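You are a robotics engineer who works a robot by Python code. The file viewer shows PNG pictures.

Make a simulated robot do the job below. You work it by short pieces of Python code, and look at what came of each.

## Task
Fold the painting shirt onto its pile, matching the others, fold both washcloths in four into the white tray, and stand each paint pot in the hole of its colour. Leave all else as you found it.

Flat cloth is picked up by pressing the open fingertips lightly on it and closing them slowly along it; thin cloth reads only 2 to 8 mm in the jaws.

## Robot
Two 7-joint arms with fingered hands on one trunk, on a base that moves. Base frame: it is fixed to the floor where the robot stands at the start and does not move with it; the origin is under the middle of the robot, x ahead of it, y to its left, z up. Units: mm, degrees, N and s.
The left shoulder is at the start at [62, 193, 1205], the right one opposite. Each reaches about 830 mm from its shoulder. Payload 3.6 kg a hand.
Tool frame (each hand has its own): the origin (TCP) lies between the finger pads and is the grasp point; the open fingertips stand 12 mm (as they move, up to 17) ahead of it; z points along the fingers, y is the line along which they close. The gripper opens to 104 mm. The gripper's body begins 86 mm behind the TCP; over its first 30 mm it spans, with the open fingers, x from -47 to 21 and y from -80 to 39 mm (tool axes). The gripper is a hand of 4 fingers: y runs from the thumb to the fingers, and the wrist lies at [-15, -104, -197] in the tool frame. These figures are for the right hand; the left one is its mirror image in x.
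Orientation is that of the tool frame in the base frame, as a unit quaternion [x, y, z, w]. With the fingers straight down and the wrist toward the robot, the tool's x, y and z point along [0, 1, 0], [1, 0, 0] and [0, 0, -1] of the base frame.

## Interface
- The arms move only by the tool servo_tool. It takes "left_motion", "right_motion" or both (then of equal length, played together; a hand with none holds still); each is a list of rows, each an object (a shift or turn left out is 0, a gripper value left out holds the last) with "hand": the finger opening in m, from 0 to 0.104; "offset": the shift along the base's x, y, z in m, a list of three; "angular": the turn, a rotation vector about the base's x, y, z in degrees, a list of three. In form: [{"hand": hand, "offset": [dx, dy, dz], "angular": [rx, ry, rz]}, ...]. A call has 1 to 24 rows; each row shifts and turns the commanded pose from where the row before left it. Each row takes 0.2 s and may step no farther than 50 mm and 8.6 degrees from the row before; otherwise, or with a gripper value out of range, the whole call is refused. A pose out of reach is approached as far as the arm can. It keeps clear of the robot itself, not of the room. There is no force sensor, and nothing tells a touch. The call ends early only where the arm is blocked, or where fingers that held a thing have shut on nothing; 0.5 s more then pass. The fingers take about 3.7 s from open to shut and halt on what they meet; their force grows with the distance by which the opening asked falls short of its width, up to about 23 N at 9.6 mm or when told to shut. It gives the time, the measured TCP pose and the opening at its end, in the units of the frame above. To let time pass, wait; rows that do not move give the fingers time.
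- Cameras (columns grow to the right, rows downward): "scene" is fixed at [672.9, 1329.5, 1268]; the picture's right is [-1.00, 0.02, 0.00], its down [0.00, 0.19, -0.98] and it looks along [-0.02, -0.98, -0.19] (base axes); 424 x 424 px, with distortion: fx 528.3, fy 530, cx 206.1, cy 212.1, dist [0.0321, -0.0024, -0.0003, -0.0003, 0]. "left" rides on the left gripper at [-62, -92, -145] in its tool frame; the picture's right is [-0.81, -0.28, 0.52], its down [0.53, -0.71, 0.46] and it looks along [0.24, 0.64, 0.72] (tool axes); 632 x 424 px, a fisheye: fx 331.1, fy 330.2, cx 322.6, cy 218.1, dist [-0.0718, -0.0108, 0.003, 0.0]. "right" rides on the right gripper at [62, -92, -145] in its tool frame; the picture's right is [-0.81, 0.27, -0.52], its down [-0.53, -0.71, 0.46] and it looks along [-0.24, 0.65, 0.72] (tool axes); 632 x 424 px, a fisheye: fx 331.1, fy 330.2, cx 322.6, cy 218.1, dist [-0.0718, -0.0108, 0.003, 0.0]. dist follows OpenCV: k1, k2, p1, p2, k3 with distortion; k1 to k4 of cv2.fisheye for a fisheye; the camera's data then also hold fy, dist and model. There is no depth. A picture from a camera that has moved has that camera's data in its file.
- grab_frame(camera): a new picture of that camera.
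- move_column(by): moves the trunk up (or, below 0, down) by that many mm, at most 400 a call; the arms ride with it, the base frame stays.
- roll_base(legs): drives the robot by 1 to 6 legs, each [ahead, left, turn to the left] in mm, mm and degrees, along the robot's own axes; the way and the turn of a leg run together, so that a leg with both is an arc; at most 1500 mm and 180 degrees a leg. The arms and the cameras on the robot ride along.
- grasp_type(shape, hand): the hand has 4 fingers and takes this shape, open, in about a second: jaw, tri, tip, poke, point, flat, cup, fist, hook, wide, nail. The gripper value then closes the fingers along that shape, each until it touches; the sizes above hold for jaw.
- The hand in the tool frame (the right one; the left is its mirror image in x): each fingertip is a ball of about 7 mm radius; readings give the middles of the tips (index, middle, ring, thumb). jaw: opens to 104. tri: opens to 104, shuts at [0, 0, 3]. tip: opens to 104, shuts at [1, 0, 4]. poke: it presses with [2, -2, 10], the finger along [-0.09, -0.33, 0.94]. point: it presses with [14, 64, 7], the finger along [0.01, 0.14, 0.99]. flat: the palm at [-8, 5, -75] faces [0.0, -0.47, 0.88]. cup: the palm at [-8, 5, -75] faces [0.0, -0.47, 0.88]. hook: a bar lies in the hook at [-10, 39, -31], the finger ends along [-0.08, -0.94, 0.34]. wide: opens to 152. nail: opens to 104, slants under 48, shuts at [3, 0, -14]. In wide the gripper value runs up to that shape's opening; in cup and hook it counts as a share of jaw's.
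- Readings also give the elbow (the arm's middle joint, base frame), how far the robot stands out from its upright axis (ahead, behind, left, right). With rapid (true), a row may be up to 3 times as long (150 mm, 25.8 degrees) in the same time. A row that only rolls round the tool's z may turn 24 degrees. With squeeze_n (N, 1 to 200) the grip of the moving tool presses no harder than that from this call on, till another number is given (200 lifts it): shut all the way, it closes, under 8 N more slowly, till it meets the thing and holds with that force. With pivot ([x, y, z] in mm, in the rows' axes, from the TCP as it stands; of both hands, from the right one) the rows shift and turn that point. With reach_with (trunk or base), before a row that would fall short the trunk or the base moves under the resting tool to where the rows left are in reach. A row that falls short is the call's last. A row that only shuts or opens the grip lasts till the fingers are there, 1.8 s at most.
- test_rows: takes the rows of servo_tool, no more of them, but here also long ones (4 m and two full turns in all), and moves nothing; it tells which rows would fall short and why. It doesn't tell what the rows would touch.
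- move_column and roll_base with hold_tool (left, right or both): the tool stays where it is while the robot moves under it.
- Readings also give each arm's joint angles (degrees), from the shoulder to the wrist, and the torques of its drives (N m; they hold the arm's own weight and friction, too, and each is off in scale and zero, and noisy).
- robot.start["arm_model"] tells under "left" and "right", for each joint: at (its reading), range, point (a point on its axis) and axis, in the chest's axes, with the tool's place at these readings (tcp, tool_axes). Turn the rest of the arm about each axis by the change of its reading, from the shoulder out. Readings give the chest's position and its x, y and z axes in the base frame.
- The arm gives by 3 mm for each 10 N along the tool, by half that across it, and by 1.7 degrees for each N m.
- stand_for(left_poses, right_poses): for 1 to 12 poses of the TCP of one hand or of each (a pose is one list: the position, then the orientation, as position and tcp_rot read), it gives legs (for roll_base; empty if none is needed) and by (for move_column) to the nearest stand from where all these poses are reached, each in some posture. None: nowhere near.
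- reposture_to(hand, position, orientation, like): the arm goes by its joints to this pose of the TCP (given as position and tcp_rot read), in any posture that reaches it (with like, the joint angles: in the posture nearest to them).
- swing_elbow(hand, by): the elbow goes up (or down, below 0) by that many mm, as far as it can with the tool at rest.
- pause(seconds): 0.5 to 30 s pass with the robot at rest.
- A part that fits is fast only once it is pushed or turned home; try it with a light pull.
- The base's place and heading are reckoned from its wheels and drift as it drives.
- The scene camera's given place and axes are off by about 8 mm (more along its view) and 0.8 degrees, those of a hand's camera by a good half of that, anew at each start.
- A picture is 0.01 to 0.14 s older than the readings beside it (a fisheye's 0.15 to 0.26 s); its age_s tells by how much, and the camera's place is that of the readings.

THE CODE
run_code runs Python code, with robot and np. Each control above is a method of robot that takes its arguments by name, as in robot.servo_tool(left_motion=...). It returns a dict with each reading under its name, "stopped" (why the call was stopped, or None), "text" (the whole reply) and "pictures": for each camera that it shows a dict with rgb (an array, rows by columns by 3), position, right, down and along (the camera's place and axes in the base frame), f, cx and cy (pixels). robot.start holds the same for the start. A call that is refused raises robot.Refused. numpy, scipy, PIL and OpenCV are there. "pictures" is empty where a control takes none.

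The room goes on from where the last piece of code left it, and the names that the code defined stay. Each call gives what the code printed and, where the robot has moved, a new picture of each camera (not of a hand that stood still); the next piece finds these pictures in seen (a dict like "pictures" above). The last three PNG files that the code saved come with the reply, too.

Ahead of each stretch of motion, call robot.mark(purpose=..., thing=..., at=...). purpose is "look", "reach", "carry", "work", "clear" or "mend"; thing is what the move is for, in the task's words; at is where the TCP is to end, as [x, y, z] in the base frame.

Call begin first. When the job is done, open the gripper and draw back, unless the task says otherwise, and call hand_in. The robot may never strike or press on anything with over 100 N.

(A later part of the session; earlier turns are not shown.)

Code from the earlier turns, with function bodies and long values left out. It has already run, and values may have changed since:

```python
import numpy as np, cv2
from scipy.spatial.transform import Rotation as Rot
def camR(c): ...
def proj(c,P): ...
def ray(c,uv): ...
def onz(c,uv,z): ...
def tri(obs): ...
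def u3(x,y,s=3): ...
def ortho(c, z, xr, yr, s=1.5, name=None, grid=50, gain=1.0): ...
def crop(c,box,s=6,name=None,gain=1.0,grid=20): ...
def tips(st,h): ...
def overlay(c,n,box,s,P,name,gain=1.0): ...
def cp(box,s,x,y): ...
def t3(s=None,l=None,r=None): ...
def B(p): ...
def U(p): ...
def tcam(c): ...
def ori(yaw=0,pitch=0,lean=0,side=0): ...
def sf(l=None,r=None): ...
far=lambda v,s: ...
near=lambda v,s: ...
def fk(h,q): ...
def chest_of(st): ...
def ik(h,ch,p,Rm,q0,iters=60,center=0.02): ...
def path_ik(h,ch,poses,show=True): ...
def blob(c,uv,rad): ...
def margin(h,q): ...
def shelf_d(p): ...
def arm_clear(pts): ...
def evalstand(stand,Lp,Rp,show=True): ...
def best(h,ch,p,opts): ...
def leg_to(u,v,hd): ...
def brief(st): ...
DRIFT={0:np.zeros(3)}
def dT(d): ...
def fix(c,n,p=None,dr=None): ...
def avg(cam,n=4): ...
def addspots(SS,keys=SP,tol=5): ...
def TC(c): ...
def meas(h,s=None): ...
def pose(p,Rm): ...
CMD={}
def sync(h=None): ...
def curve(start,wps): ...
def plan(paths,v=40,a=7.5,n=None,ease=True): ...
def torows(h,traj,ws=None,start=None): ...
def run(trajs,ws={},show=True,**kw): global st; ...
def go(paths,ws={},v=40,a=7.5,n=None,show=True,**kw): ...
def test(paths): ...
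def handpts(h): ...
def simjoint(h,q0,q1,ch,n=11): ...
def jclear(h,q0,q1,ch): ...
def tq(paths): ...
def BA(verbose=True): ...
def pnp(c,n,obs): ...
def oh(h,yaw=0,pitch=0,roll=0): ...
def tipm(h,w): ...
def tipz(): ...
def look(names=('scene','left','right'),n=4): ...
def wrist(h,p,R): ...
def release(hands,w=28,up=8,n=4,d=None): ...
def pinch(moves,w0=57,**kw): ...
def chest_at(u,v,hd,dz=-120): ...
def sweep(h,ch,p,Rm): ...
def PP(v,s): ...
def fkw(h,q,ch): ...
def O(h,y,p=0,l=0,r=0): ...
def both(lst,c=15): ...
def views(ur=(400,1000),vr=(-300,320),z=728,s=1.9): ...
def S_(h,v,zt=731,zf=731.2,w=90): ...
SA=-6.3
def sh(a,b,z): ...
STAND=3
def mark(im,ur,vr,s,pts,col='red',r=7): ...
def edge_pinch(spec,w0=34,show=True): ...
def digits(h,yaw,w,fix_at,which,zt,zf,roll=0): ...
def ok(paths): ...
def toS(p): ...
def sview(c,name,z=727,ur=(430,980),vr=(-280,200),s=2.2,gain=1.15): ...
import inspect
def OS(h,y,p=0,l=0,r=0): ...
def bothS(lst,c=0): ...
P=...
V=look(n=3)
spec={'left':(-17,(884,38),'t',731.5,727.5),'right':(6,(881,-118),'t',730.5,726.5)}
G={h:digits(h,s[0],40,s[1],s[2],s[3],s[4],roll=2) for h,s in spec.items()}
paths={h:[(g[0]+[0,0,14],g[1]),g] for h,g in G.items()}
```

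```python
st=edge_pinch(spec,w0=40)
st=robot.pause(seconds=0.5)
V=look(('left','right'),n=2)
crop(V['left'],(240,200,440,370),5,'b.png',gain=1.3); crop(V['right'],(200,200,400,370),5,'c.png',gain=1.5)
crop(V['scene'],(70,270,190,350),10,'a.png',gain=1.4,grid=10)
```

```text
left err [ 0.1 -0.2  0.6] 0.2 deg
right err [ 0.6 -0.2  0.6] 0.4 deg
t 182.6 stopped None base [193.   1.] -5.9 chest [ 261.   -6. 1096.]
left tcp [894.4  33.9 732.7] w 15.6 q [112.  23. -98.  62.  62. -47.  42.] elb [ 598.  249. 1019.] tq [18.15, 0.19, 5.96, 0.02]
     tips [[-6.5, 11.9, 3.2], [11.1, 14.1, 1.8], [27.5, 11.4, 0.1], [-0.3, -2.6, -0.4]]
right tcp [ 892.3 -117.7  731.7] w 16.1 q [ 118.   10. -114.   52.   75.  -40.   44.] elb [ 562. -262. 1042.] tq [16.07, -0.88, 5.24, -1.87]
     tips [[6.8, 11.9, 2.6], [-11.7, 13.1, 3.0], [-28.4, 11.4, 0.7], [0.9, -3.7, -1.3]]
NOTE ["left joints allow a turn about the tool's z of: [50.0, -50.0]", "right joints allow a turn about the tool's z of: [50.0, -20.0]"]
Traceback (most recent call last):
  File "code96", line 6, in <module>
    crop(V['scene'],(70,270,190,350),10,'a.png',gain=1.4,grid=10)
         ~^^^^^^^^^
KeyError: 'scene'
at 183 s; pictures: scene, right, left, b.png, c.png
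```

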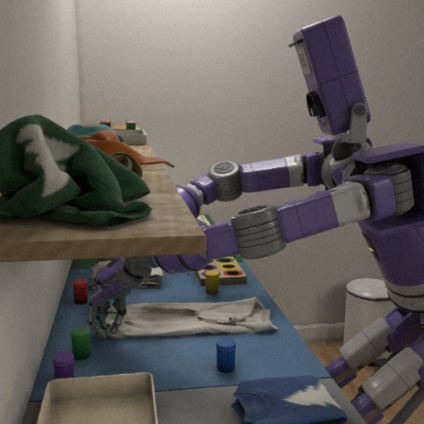

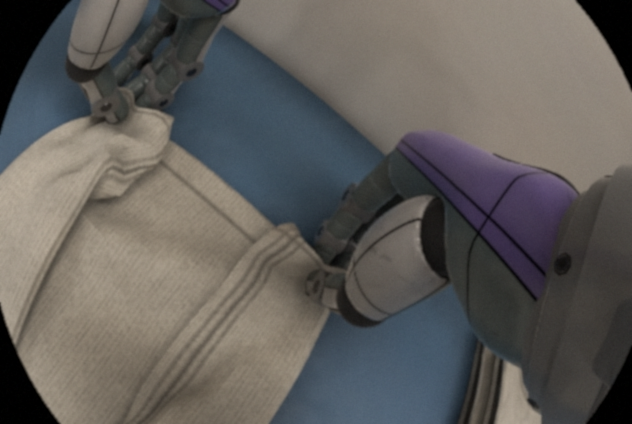

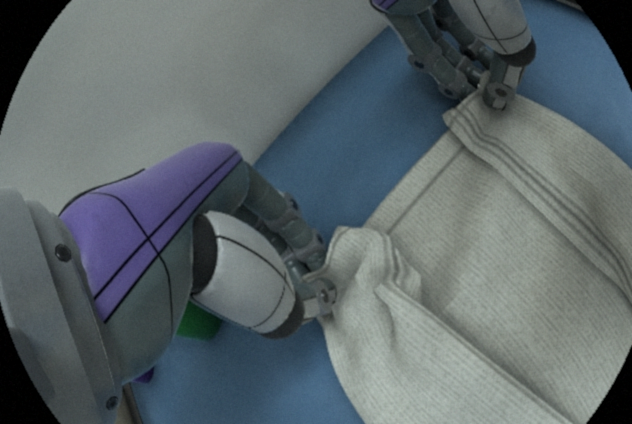

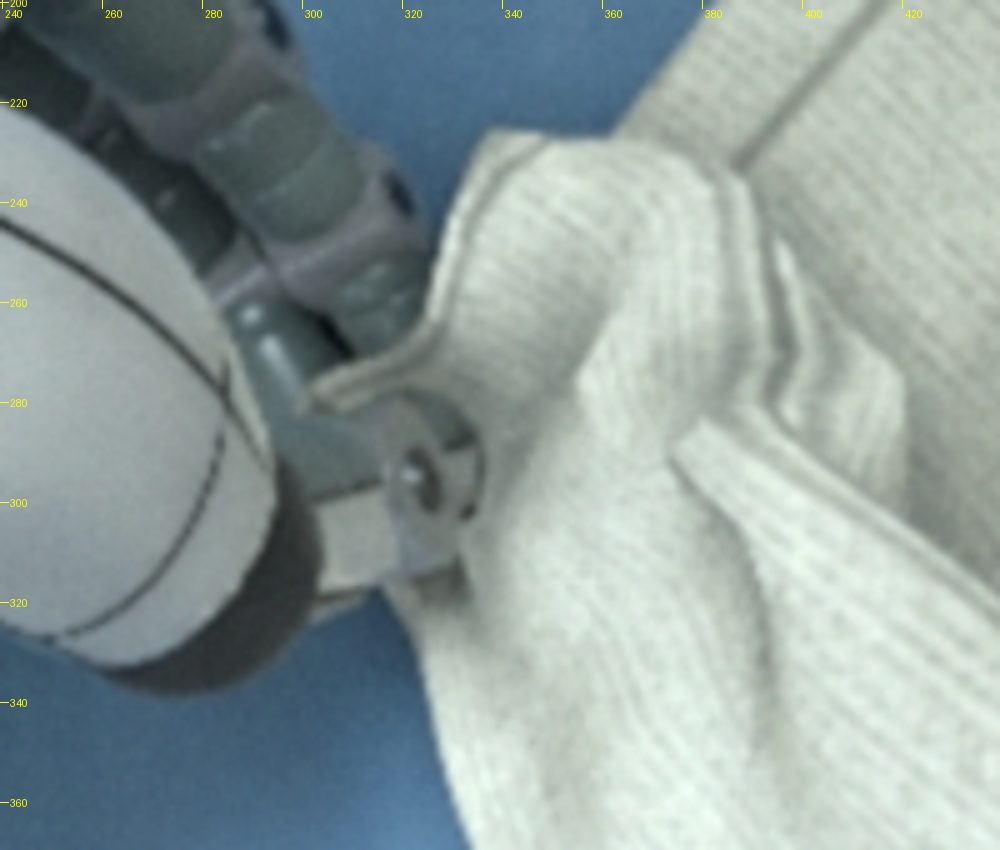

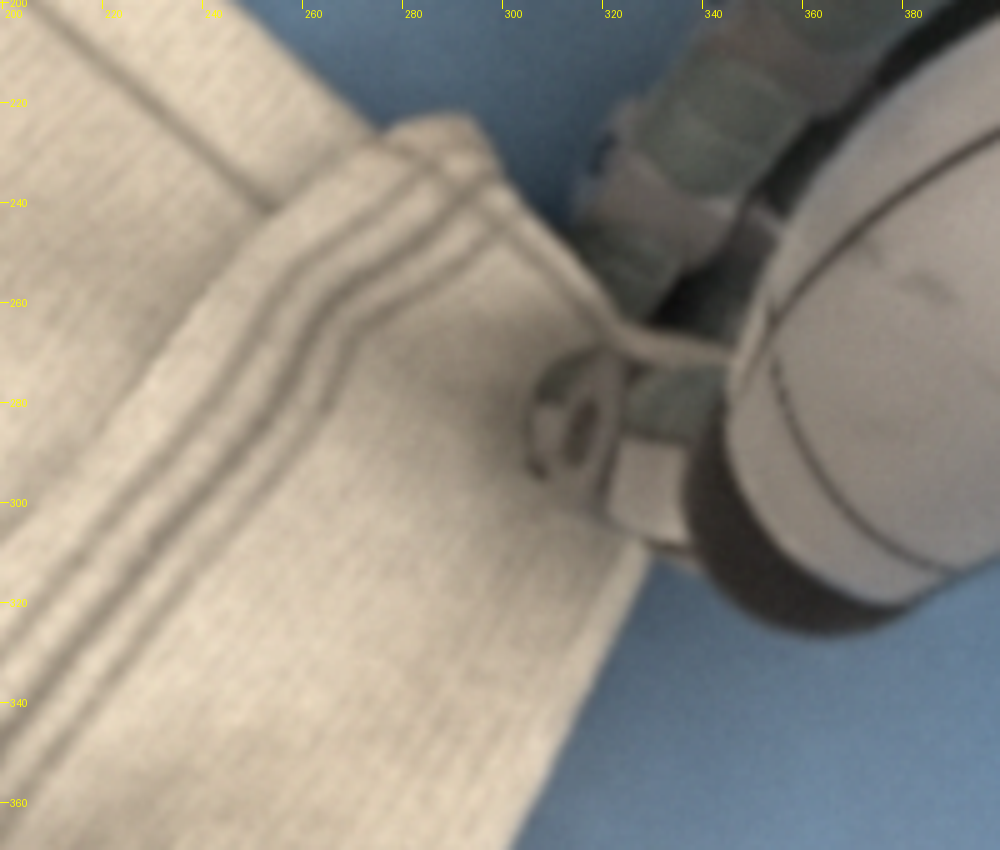

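```python
robot.mark(purpose='work',thing='painting shirt',at=B(sh(24,74,760)).tolist())
print([toS(CMD[h][0]) for h in CMD])
paths=bothS([(402,74,756,(12,0,0,2)),(365,73,805,(12,4,0,2)),(315,73,845,(12,9,0,2))])
ok(paths)
st=go(paths,v=28)
```

```text
[array([410.2,  76.3, 732.1]), array([424.3, -74.7, 731.1])]
left err [-0.3  0.  -0.1] 0.5 deg
right err [ 0.4 -0.8  1. ] 0.4 deg
t 185.4 stopped None base [193.   1.] -5.9 chest [ 262.   -6. 1096.]
left tcp [799.   41.3 844.9] w 8.6 q [119.  44. -96. 110.  40. -61.  69.] elb [ 560.  354. 1064.] tq [14.77, 0.05, 7.65, 0.32]
     tips [[-6.1, 12.4, 2.7], [10.9, 9.6, 2.7], [28.6, 7.0, -0.2], [-0.9, -2.5, 0.2]]
right tcp [ 783.7 -104.6  846. ] w 5.1 q [ 136.   30. -116.  107.   43.  -57.   87.] elb [ 522. -362. 1131.] tq [14.06, -1.11, 7.83, -1.42]
     tips [[6.0, 11.8, 3.5], [-11.0, 8.4, 3.3], [-27.4, 6.4, -0.5], [0.3, -2.9, 1.3]]
NOTE ["left joints allow a turn about the tool's z of: [190.0, -130.0]", "right joints allow a turn about the tool's z of: [140.0, -40.0]"]
at 186 s; pictures: scene, right, left
```

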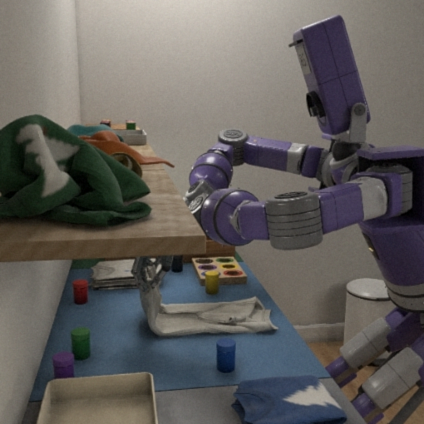

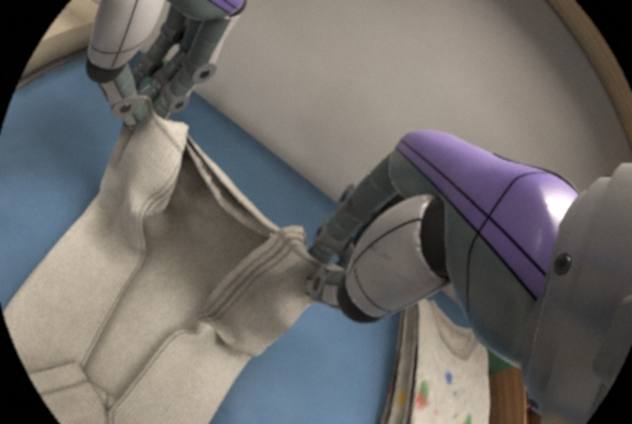

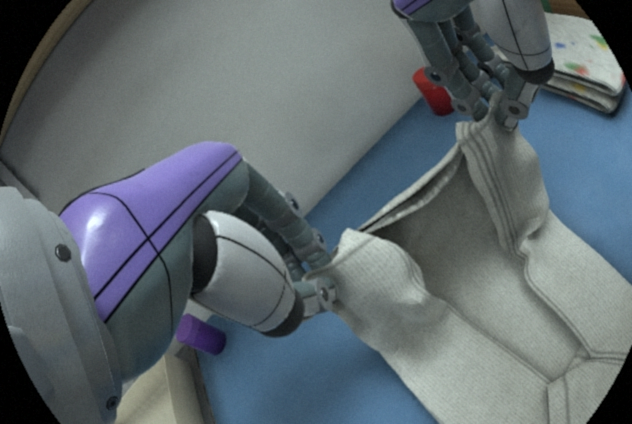

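```python
st=robot.roll_base(legs=[[-200,0,0]])
STAND+=1; DRIFT[STAND]=DRIFT[STAND-1].copy(); sync()
brief(st)
print([toS(CMD[h][0]) for h in CMD])
paths={'left':[(sh(75,74,812),OS('left',12,12,0,2)),(sh(42,74,778),OS('left',12,15,0,2))],'right':[(sh(68,-73,812),OS('right',12,12,0,2)),(sh(32,-73,778),OS('right',12,15,0,2))]}
ok(paths)
st=go(paths,v=24)
st=robot.pause(seconds=0.5)
V=look(n=2)
crop(V['scene'],(130,250,320,370),7,'a.png',gain=1.4,grid=10)
sview(V['left'],'b.png',z=740,ur=(430,780),vr=(-200,180),s=2.8); sview(V['right'],'c.png',z=740,ur=(430,780),vr=(-200,180),s=2.8)
```

```text
t 187.8 stopped None base [-4. 24.] -5.8 chest [  67.   13. 1096.]
left tcp [603.9  60.7 845.7] w 8.6 q [119.  44. -96. 110.  41. -61.  68.] elb [ 365.  373. 1064.] tq [14.83, 0.27, 7.51, 0.52]
     tips [[-6.1, 12.4, 2.7], [10.9, 9.6, 2.7], [28.6, 7.0, -0.2], [-0.9, -2.5, 0.2]]
right tcp [589.1 -84.8 845.9] w 5.1 q [ 135.   30. -116.  107.   43.  -56.   87.] elb [ 328. -342. 1131.] tq [14.33, -0.85, 7.87, -1.33]
     tips [[6.0, 11.8, 3.5], [-11.0, 8.4, 3.3], [-27.3, 5.2, -0.4], [0.3, -2.0, 0.8]]
[array([118.7,  70.9, 845.7]), array([119.9, -75.3, 845.9])]
left err [-0.4 -0.  -0.1] 0.2 deg
right err [ 0.3 -0.4  0.7] 0.1 deg
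t 190.4 stopped None base [-4. 24.] -5.8 chest [  66.   13. 1096.]
left tcp [527.6  72.1 777.9] w 8.6 q [ 106.   50. -100.  126.   13.  -66.   84.] elb [ 333.  403. 1014.] tq [12.19, 1.3, 6.5, 2.04]
     tips [[-6.1, 12.4, 2.7], [10.9, 9.6, 2.7], [28.6, 7.0, -0.2], [-0.9, -2.5, 0.2]]
right tcp [502.3 -73.3 778.7] w 4.9 q [ 124.   32. -121.  124.   16.  -72.  106.] elb [ 324. -354. 1073.] tq [12.5, 0.07, 7.16, 0.66]
     tips [[6.0, 11.8, 3.5], [-11.0, 8.4, 3.3], [-27.3, 5.2, -0.4], [0.3, -2.0, 0.8]]
NOTE ["left joints allow a turn about the tool's z of: [60.0, -100.0]", "right joints allow a turn about the tool's z of: [90.0, -360.0]"]
at 191 s; pictures: scene, right, left, a.png, b.png, c.png
```

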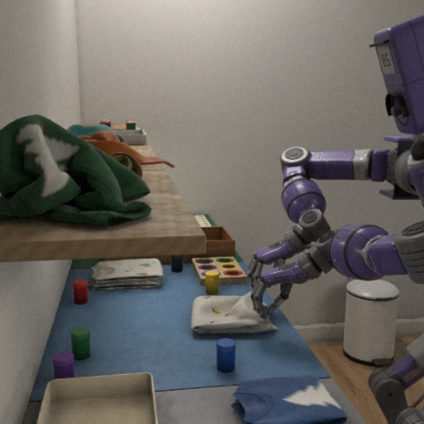

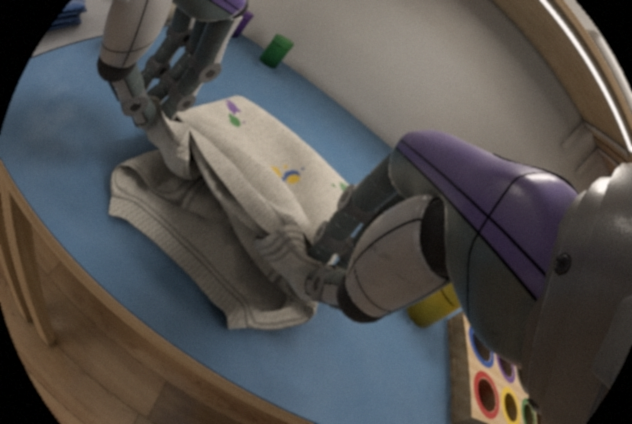

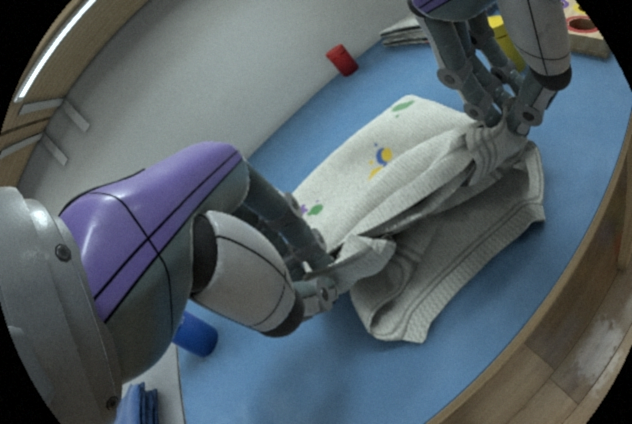

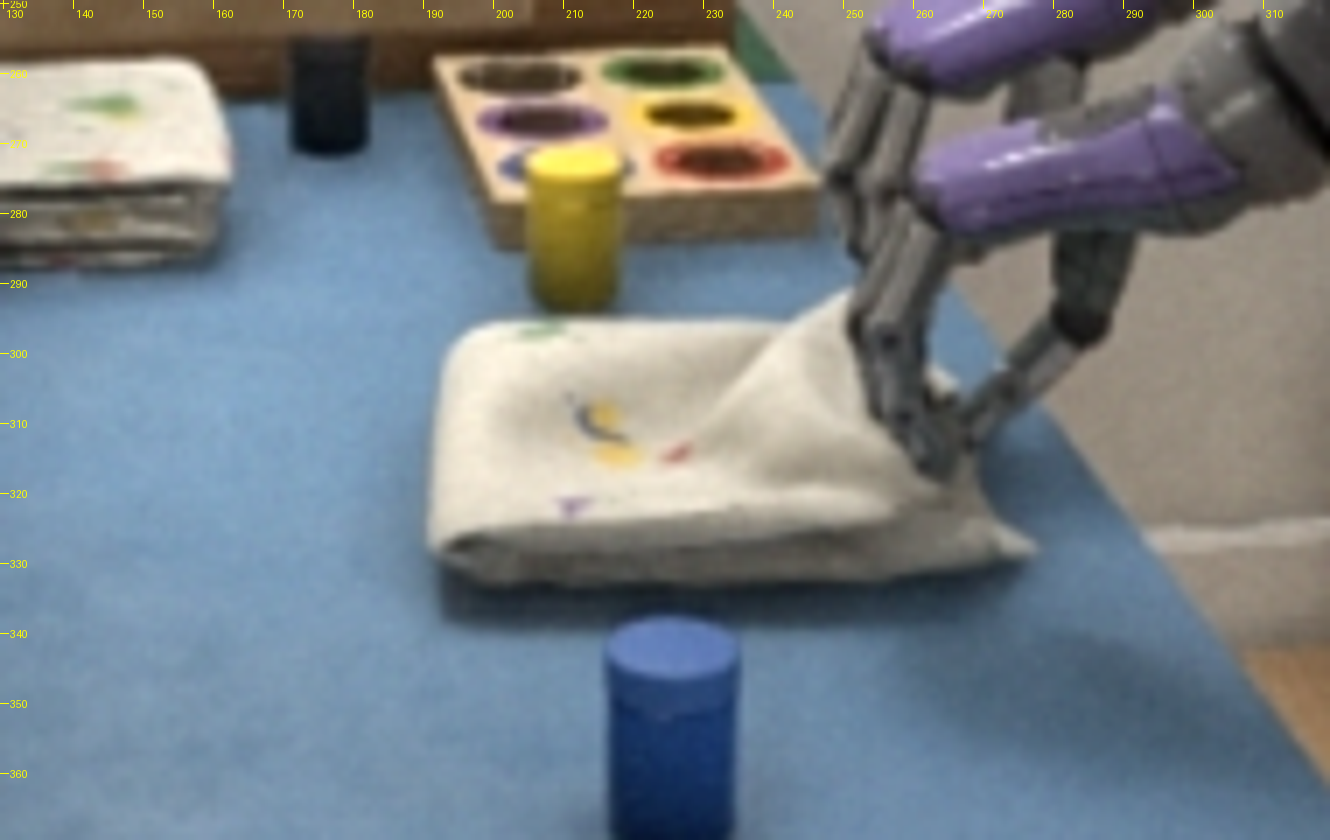

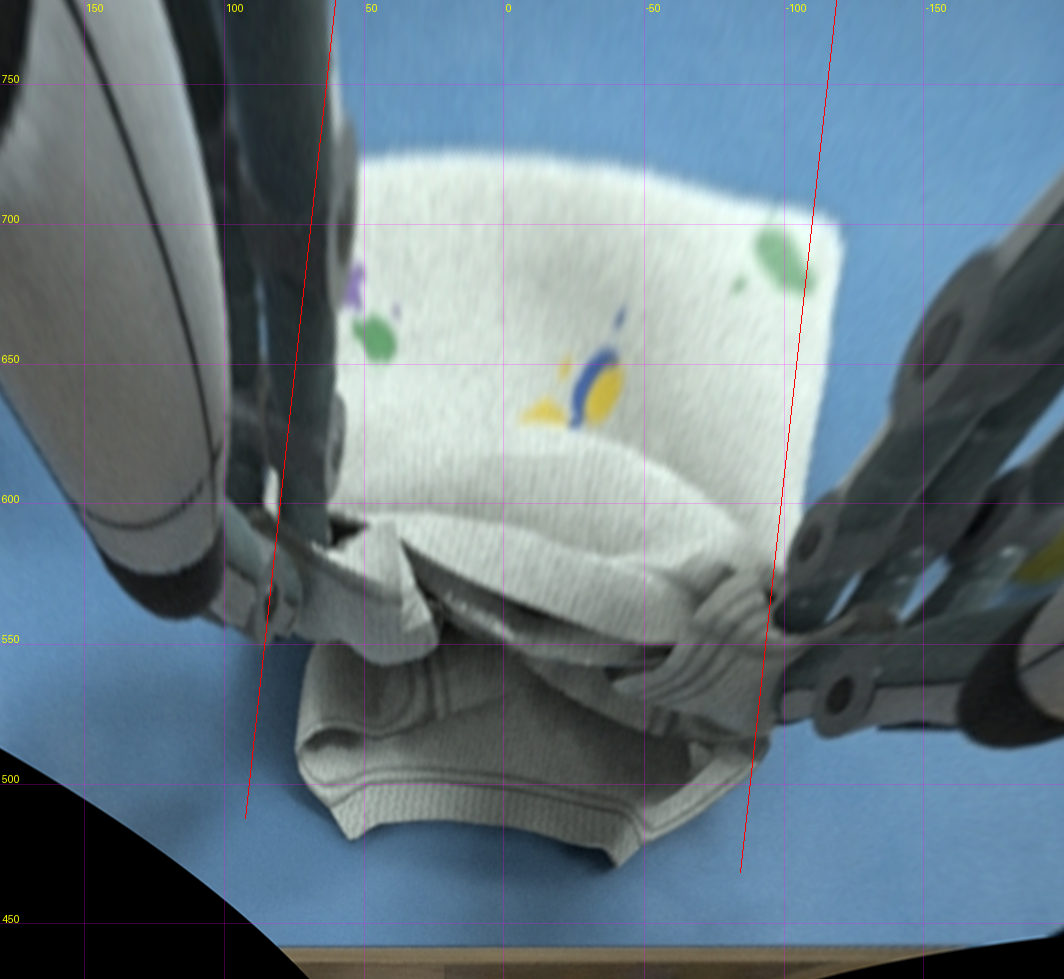

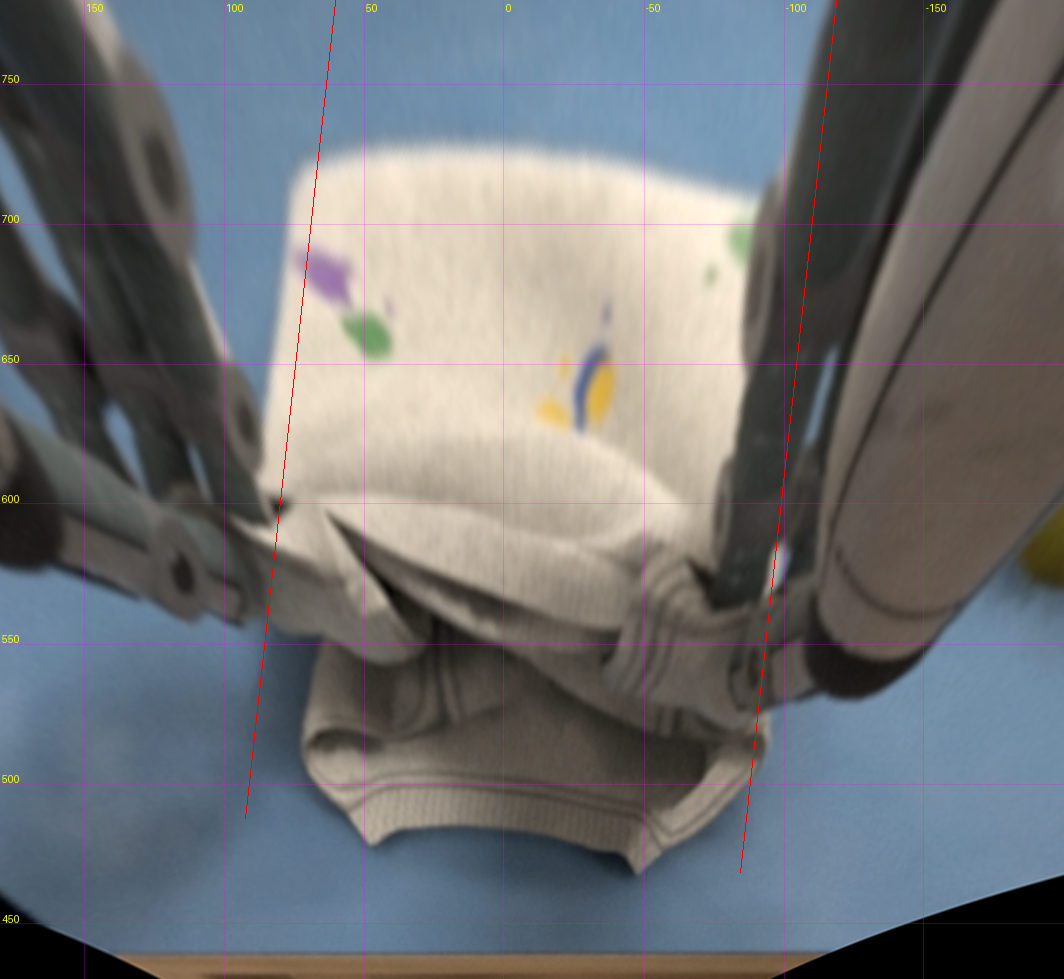

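```python
cs=TC(V['scene']); cl=TC(V['left']); cr=TC(V['right'])
def onv(c,uv,v):
    d=ray(c,uv); d=np.array(d).reshape(-1)[-3:]; p=c['position']; return p+d*(v-p[1])/d[1]
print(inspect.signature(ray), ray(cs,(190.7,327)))
print('fold left corner',onv(cs,(190.7,327.5),66),'collar tip',onv(cs,(277.5,327.8),52))
print('fold right',onv(cs,(192.3,302),-105))
print('top left',onv(cs,(205,324.3),62),onv(cs,(240,321.5),62))
print('purple', tri([(cs,(211.3,322.3)),(cr,proj(cr,np.array([683,64,740.]))[0])]))
print('yellow', tri([(cl,proj(cl,np.array([633,-14,740.]))[0]),(cr,proj(cr,np.array([633,-18,740.]))[0])]))
print('green', tri([(cl,proj(cl,np.array([686,-100,740.]))[0]),(cs,(206.5,297))]))
print('green2', tri([(cl,proj(cl,np.array([659,46,740.]))[0]),(cr,proj(cr,np.array([661,49,740.]))[0])]))
crop(V['scene'],(80,250,180,300),14,'a.png',gain=1.4,grid=10)
```

```text
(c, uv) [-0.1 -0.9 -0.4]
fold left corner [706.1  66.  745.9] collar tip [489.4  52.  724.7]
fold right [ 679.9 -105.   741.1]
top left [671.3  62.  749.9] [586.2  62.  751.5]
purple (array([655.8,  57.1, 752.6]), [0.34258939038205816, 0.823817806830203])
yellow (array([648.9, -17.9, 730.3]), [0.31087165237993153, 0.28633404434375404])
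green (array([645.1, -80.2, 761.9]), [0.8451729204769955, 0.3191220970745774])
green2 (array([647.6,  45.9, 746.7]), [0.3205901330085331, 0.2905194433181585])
at 191 s; pictures: a.png
```

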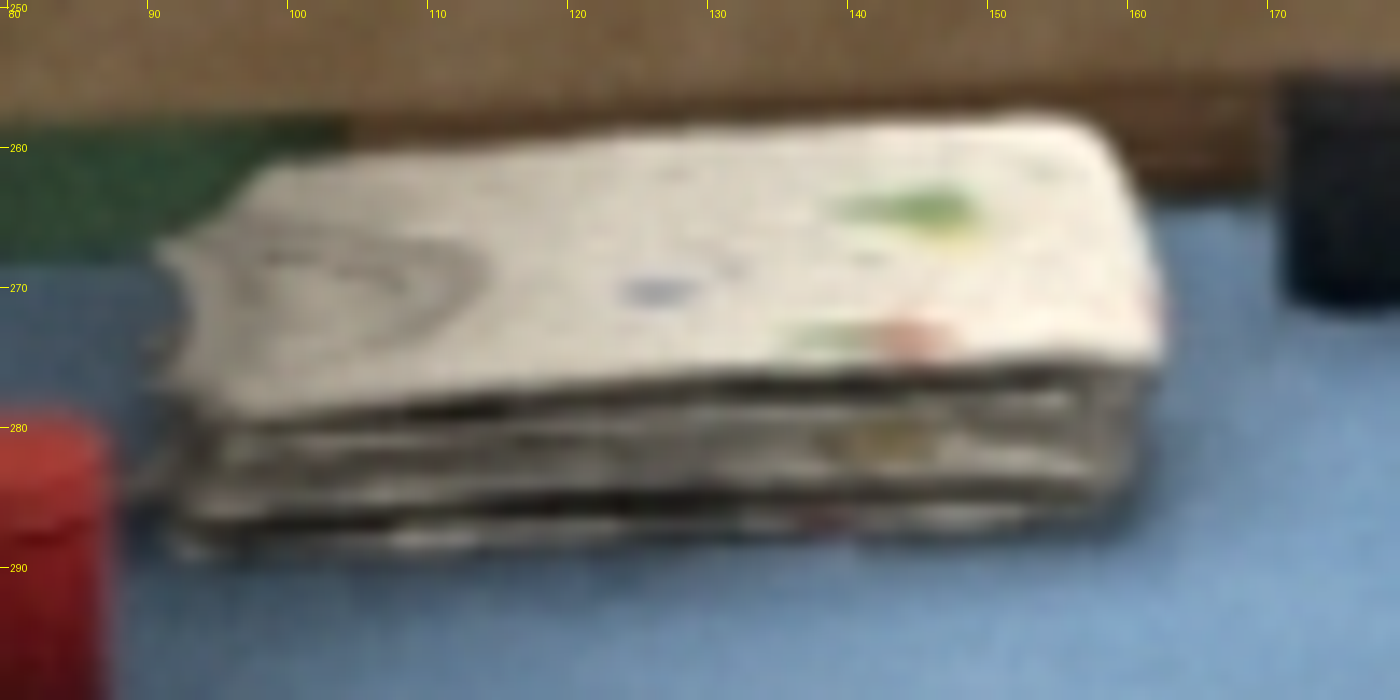

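```python
paths={'left':[(sh(33,73,760),OS('left',12,18,0,2))],'right':[(sh(24,-74,760),OS('right',12,18,0,2))]}
ok(paths)
st=go(paths,v=14,show=False)
robot.mark(purpose='clear',thing='painting shirt',at=B(sh(30,73,785)).tolist())
st=release(['left','right'],24,16,5,d={'left':(-8,1,0),'right':(-8,1,0)})
st=robot.pause(seconds=0.5)
V=look(n=2)
brief(st)
crop(V['scene'],(130,250,320,370),7,'a.png',gain=1.4,grid=10)
```

```text
t 194.3 stopped None base [-4. 24.] -5.8 chest [  66.   13. 1097.]
left tcp [510.8  73.2 775.4] w 24.1 q [ 103.   52. -101.  129.    6.  -68.   87.] elb [ 325.  409. 1005.] tq [10.84, 1.56, 6.1, 2.43]
     tips [[-6.3, 19.0, 4.3], [11.4, 18.6, 3.4], [26.2, 19.6, -0.2], [0.7, -20.0, 3.7]]
right tcp [486.5 -71.9 776.4] w 24.9 q [ 122.   33. -122.  128.   10.  -77.  108.] elb [ 323. -355. 1061.] tq [11.56, -0.55, 6.6, 0.83]
     tips [[6.7, 19.1, 4.0], [-11.3, 18.7, 4.4], [-28.4, 20.2, 0.5], [0.3, -20.0, 2.7]]
at 194 s; pictures: scene, right, left, a.png
```

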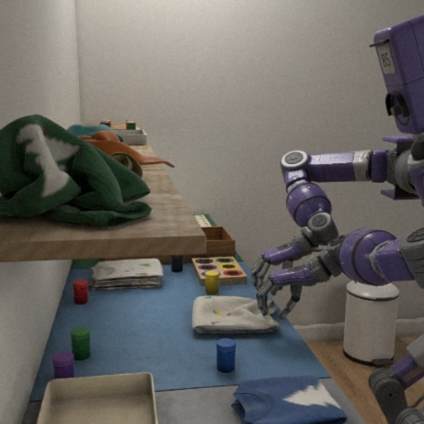

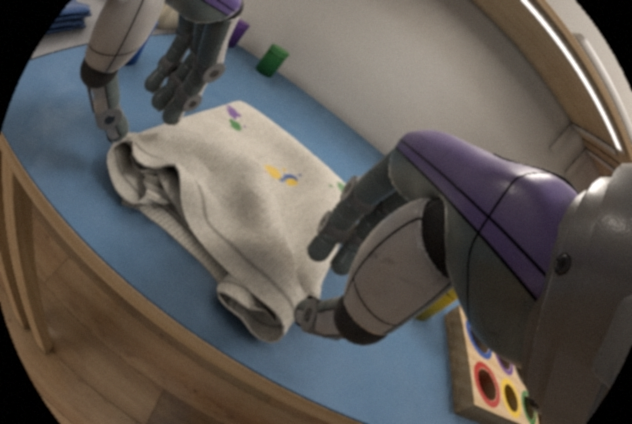

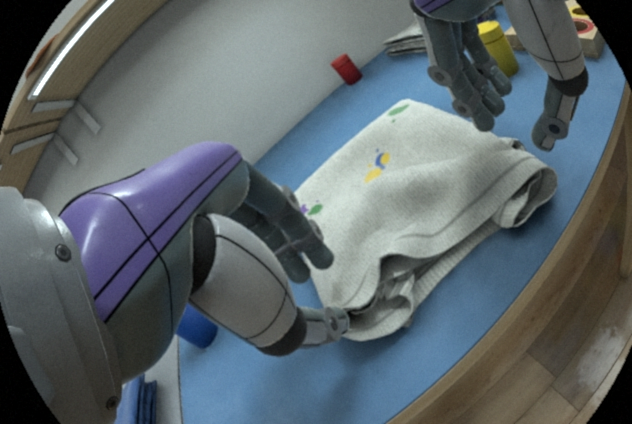

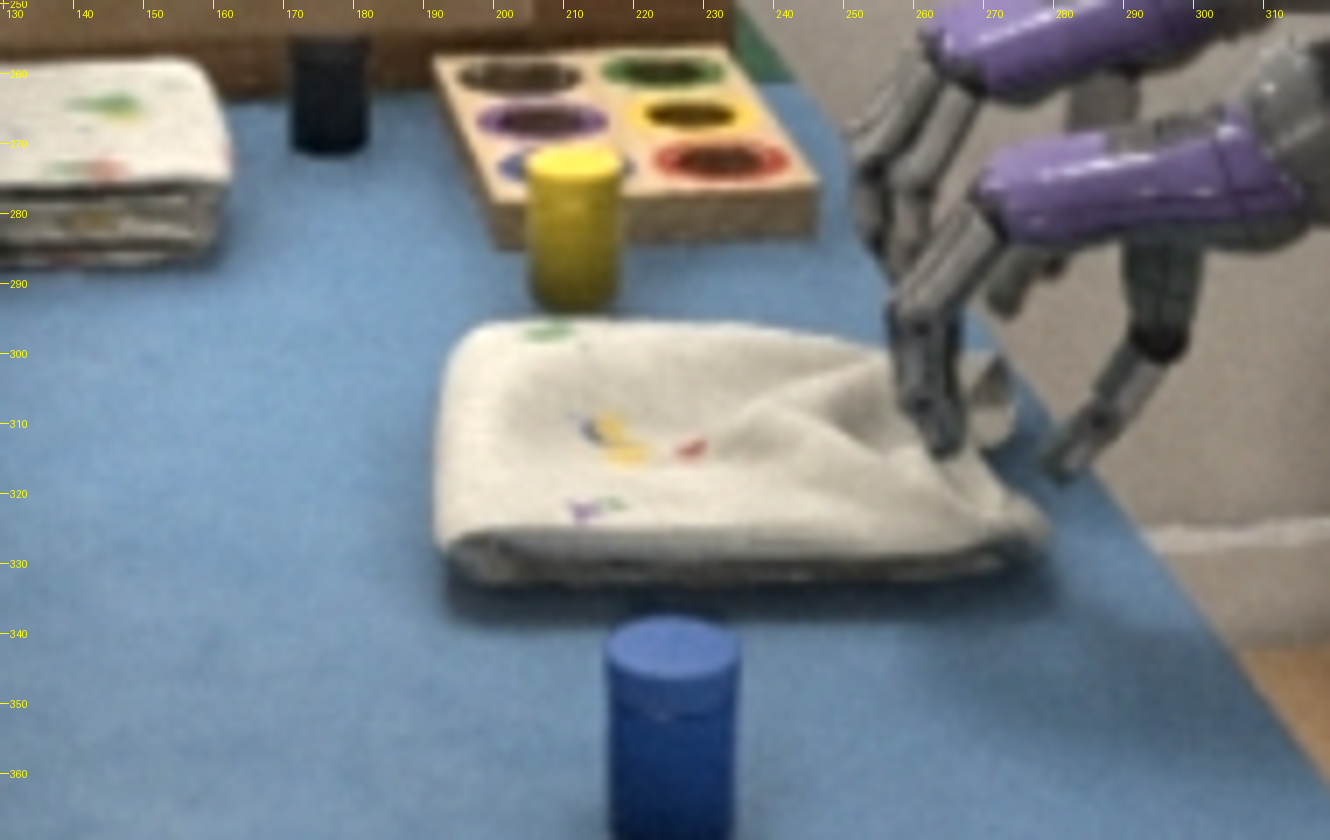

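```python
robot.mark(purpose='reach',thing='painting shirt',at=B(sh(200,74,740)).tolist())
paths=bothS([(90,74,800,(12,12,0,2)),(200,74,788,(12,2,0,2))])
ok(paths)
st=go(paths,{'left':46,'right':46},v=36)
st=robot.pause(seconds=0.5)
V=look(n=3)
crop(V['scene'],(130,250,320,370),7,'a.png',gain=1.4,grid=10)
ortho(TC(V['left']),745,(580,780),(-170,110),3.6,'b.png',grid=20,gain=1.0); ortho(TC(V['right']),745,(580,780),(-170,110),3.6,'c.png',grid=20,gain=1.1)
```

```text
left err [ 0.3  0.5 -0.1] 0.2 deg
right err [0.7 0.7 0.6] 0.2 deg
t 196.2 stopped None base [-4. 24.] -5.8 chest [  66.   13. 1096.]
left tcp [685.3  55.3 787.9] w 44.8 q [117.  31. -99.  78.  56. -49.  50.] elb [ 395.  309. 1048.] tq [17.22, 0.15, 7.25, 0.0]
     tips [[-5.8, 30.2, 4.1], [10.9, 29.8, 3.5], [27.4, 31.1, -0.6], [0.4, -30.9, 3.2]]
right tcp [669.6 -91.5 788.6] w 45.4 q [ 129.   18. -120.   75.   63.  -42.   65.] elb [ 359. -284. 1099.] tq [16.69, 0.37, 6.85, -1.93]
     tips [[6.1, 29.9, 3.8], [-10.5, 30.0, 4.1], [-27.7, 31.2, -0.3], [-0.9, -31.0, 2.9]]
NOTE ["left joints allow a turn about the tool's z of: [70.0, -80.0]", "right joints allow a turn about the tool's z of: [80.0, -20.0]"]
at 197 s; pictures: scene, right, left, a.png, b.png, c.png
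```

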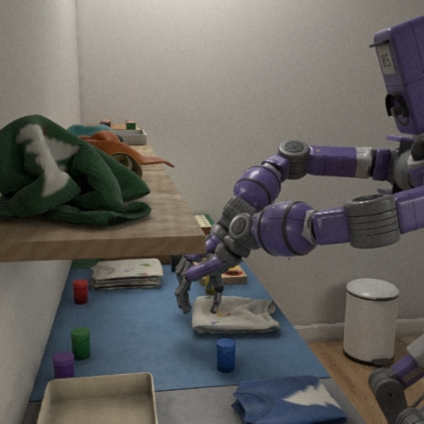

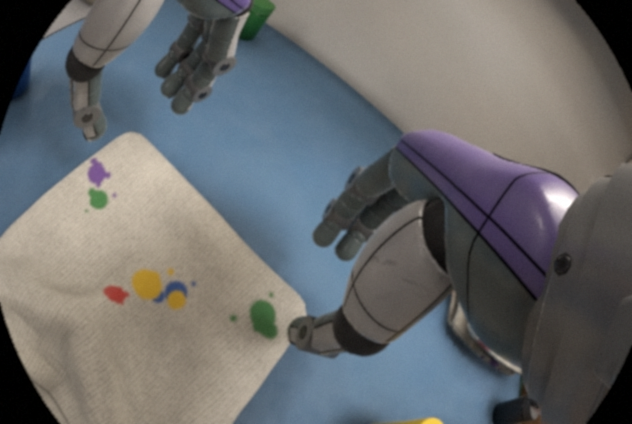

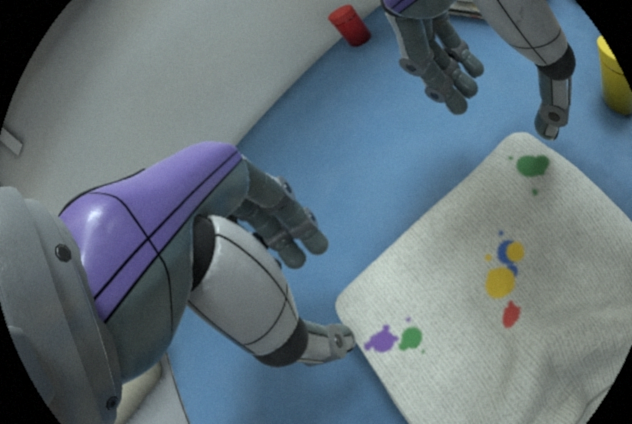

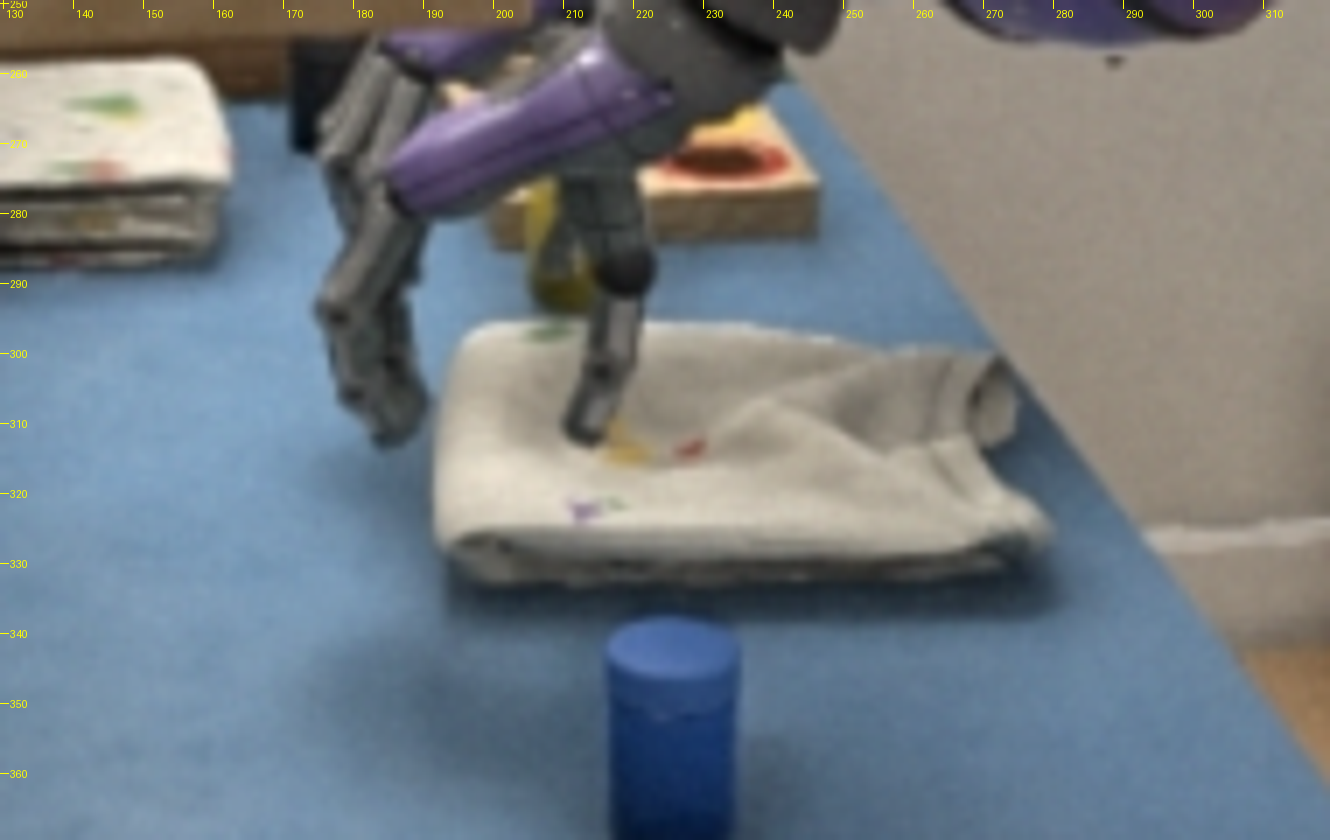

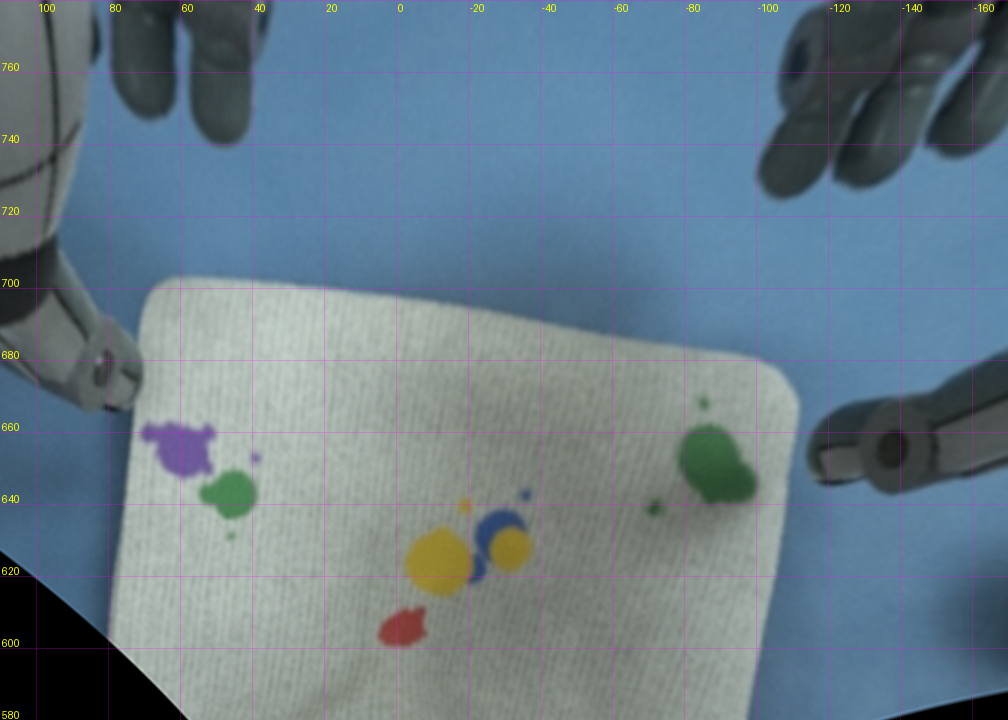

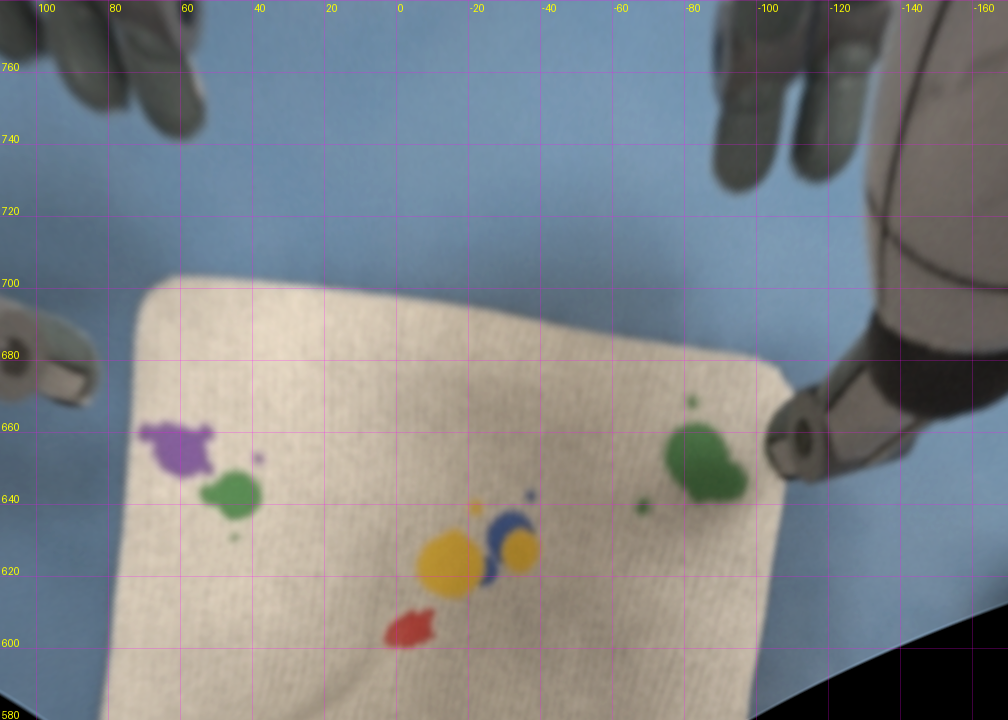

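```python
spec={'left':(-19,(669,59),'t',738,730.5),'right':(4,(646,-93),'t',737.5,730)}
G={h:digits(h,s[0],46,s[1],s[2],s[3],s[4],roll=2) for h,s in spec.items()}
print({h:g[0] for h,g in G.items()})
paths={h:[(g[0]+[0,0,20],g[1]),g] for h,g in G.items()}
ok(paths)
st=go(paths,v=16,show=False)
tipz()
```

```text
{'left': array([698. ,  48.9, 737.8]), 'right': array([676.6, -90.8, 737.3])}
left [730.7 731.9 736.3 738.1] [18.58, 1.07, 5.78, 0.16, -0.14, 0.37, -0.02]
right [731.5 731.8 736.6 739.3] [16.52, 0.15, 5.49, -1.86, -0.49, 0.35, -0.15]
at 198 s; pictures: scene, right, left
```

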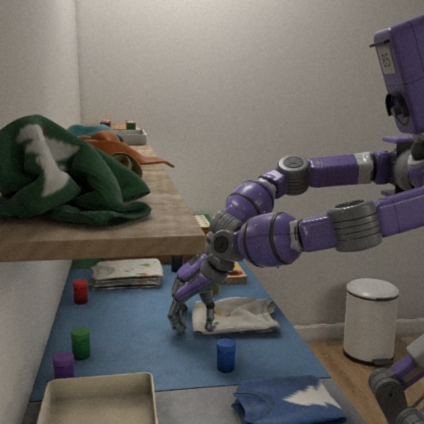

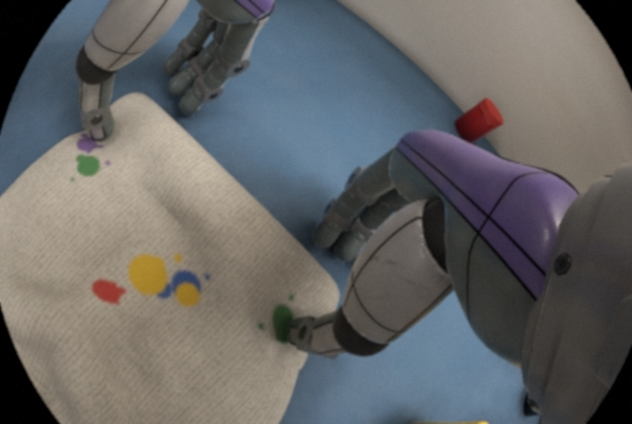

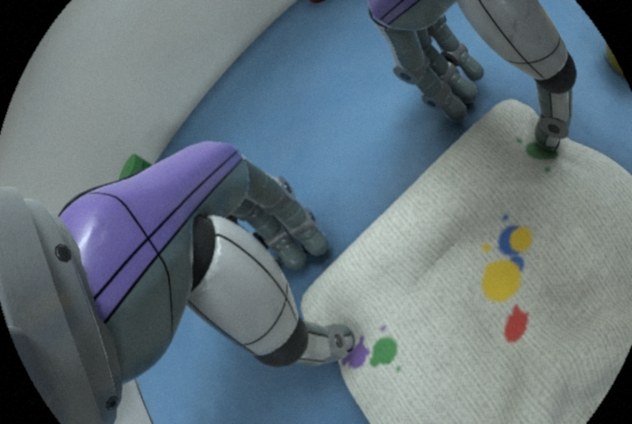

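```python
mv={h:-CMD[h][1][:,1]*19+np.array([0,0,-1.5 if h=='right' else -1]) for h in CMD}
st=pinch(mv,w0=46)
st=robot.pause(seconds=0.5)
V=look(n=2)
crop(V['left'],(240,200,440,370),5,'b.png',gain=1.2); crop(V['right'],(200,200,400,370),5,'c.png',gain=1.3)
crop(V['scene'],(130,250,320,370),7,'a.png',gain=1.4,grid=10)
```

```text
left err [-0.3 -0.8  0.5] 0.4 deg
right err [0.4 0.  1.8] 0.3 deg
t 201.5 stopped None base [-4. 24.] -5.8 chest [  66.   13. 1096.]
left tcp [679.9  53.5 739.3] w 0.0 q [ 114.   25. -100.   66.   66.  -49.   40.] elb [ 402.  278. 1030.] tq [16.83, 0.63, 5.36, -0.33]
     tips [[-7.3, 6.0, 4.1], [11.8, 4.6, 4.9], [28.0, 3.6, 1.9], [-0.1, -17.2, 3.3]]
right tcp [658.3 -92.8 739.6] w 0.0 q [ 123.   14. -118.   66.   72.  -44.   56.] elb [ 365. -264. 1068.] tq [15.47, 0.06, 5.33, -1.83]
     tips [[5.9, 8.7, 4.3], [-10.6, 5.2, 4.3], [-28.3, 3.4, 0.7], [-0.1, -15.4, 4.3]]
NOTE ["left joints allow a turn about the tool's z of: [50.0, -70.0]", "right joints allow a turn about the tool's z of: [40.0, -60.0]"]
at 202 s; pictures: scene, right, left, b.png, c.png, a.png
```

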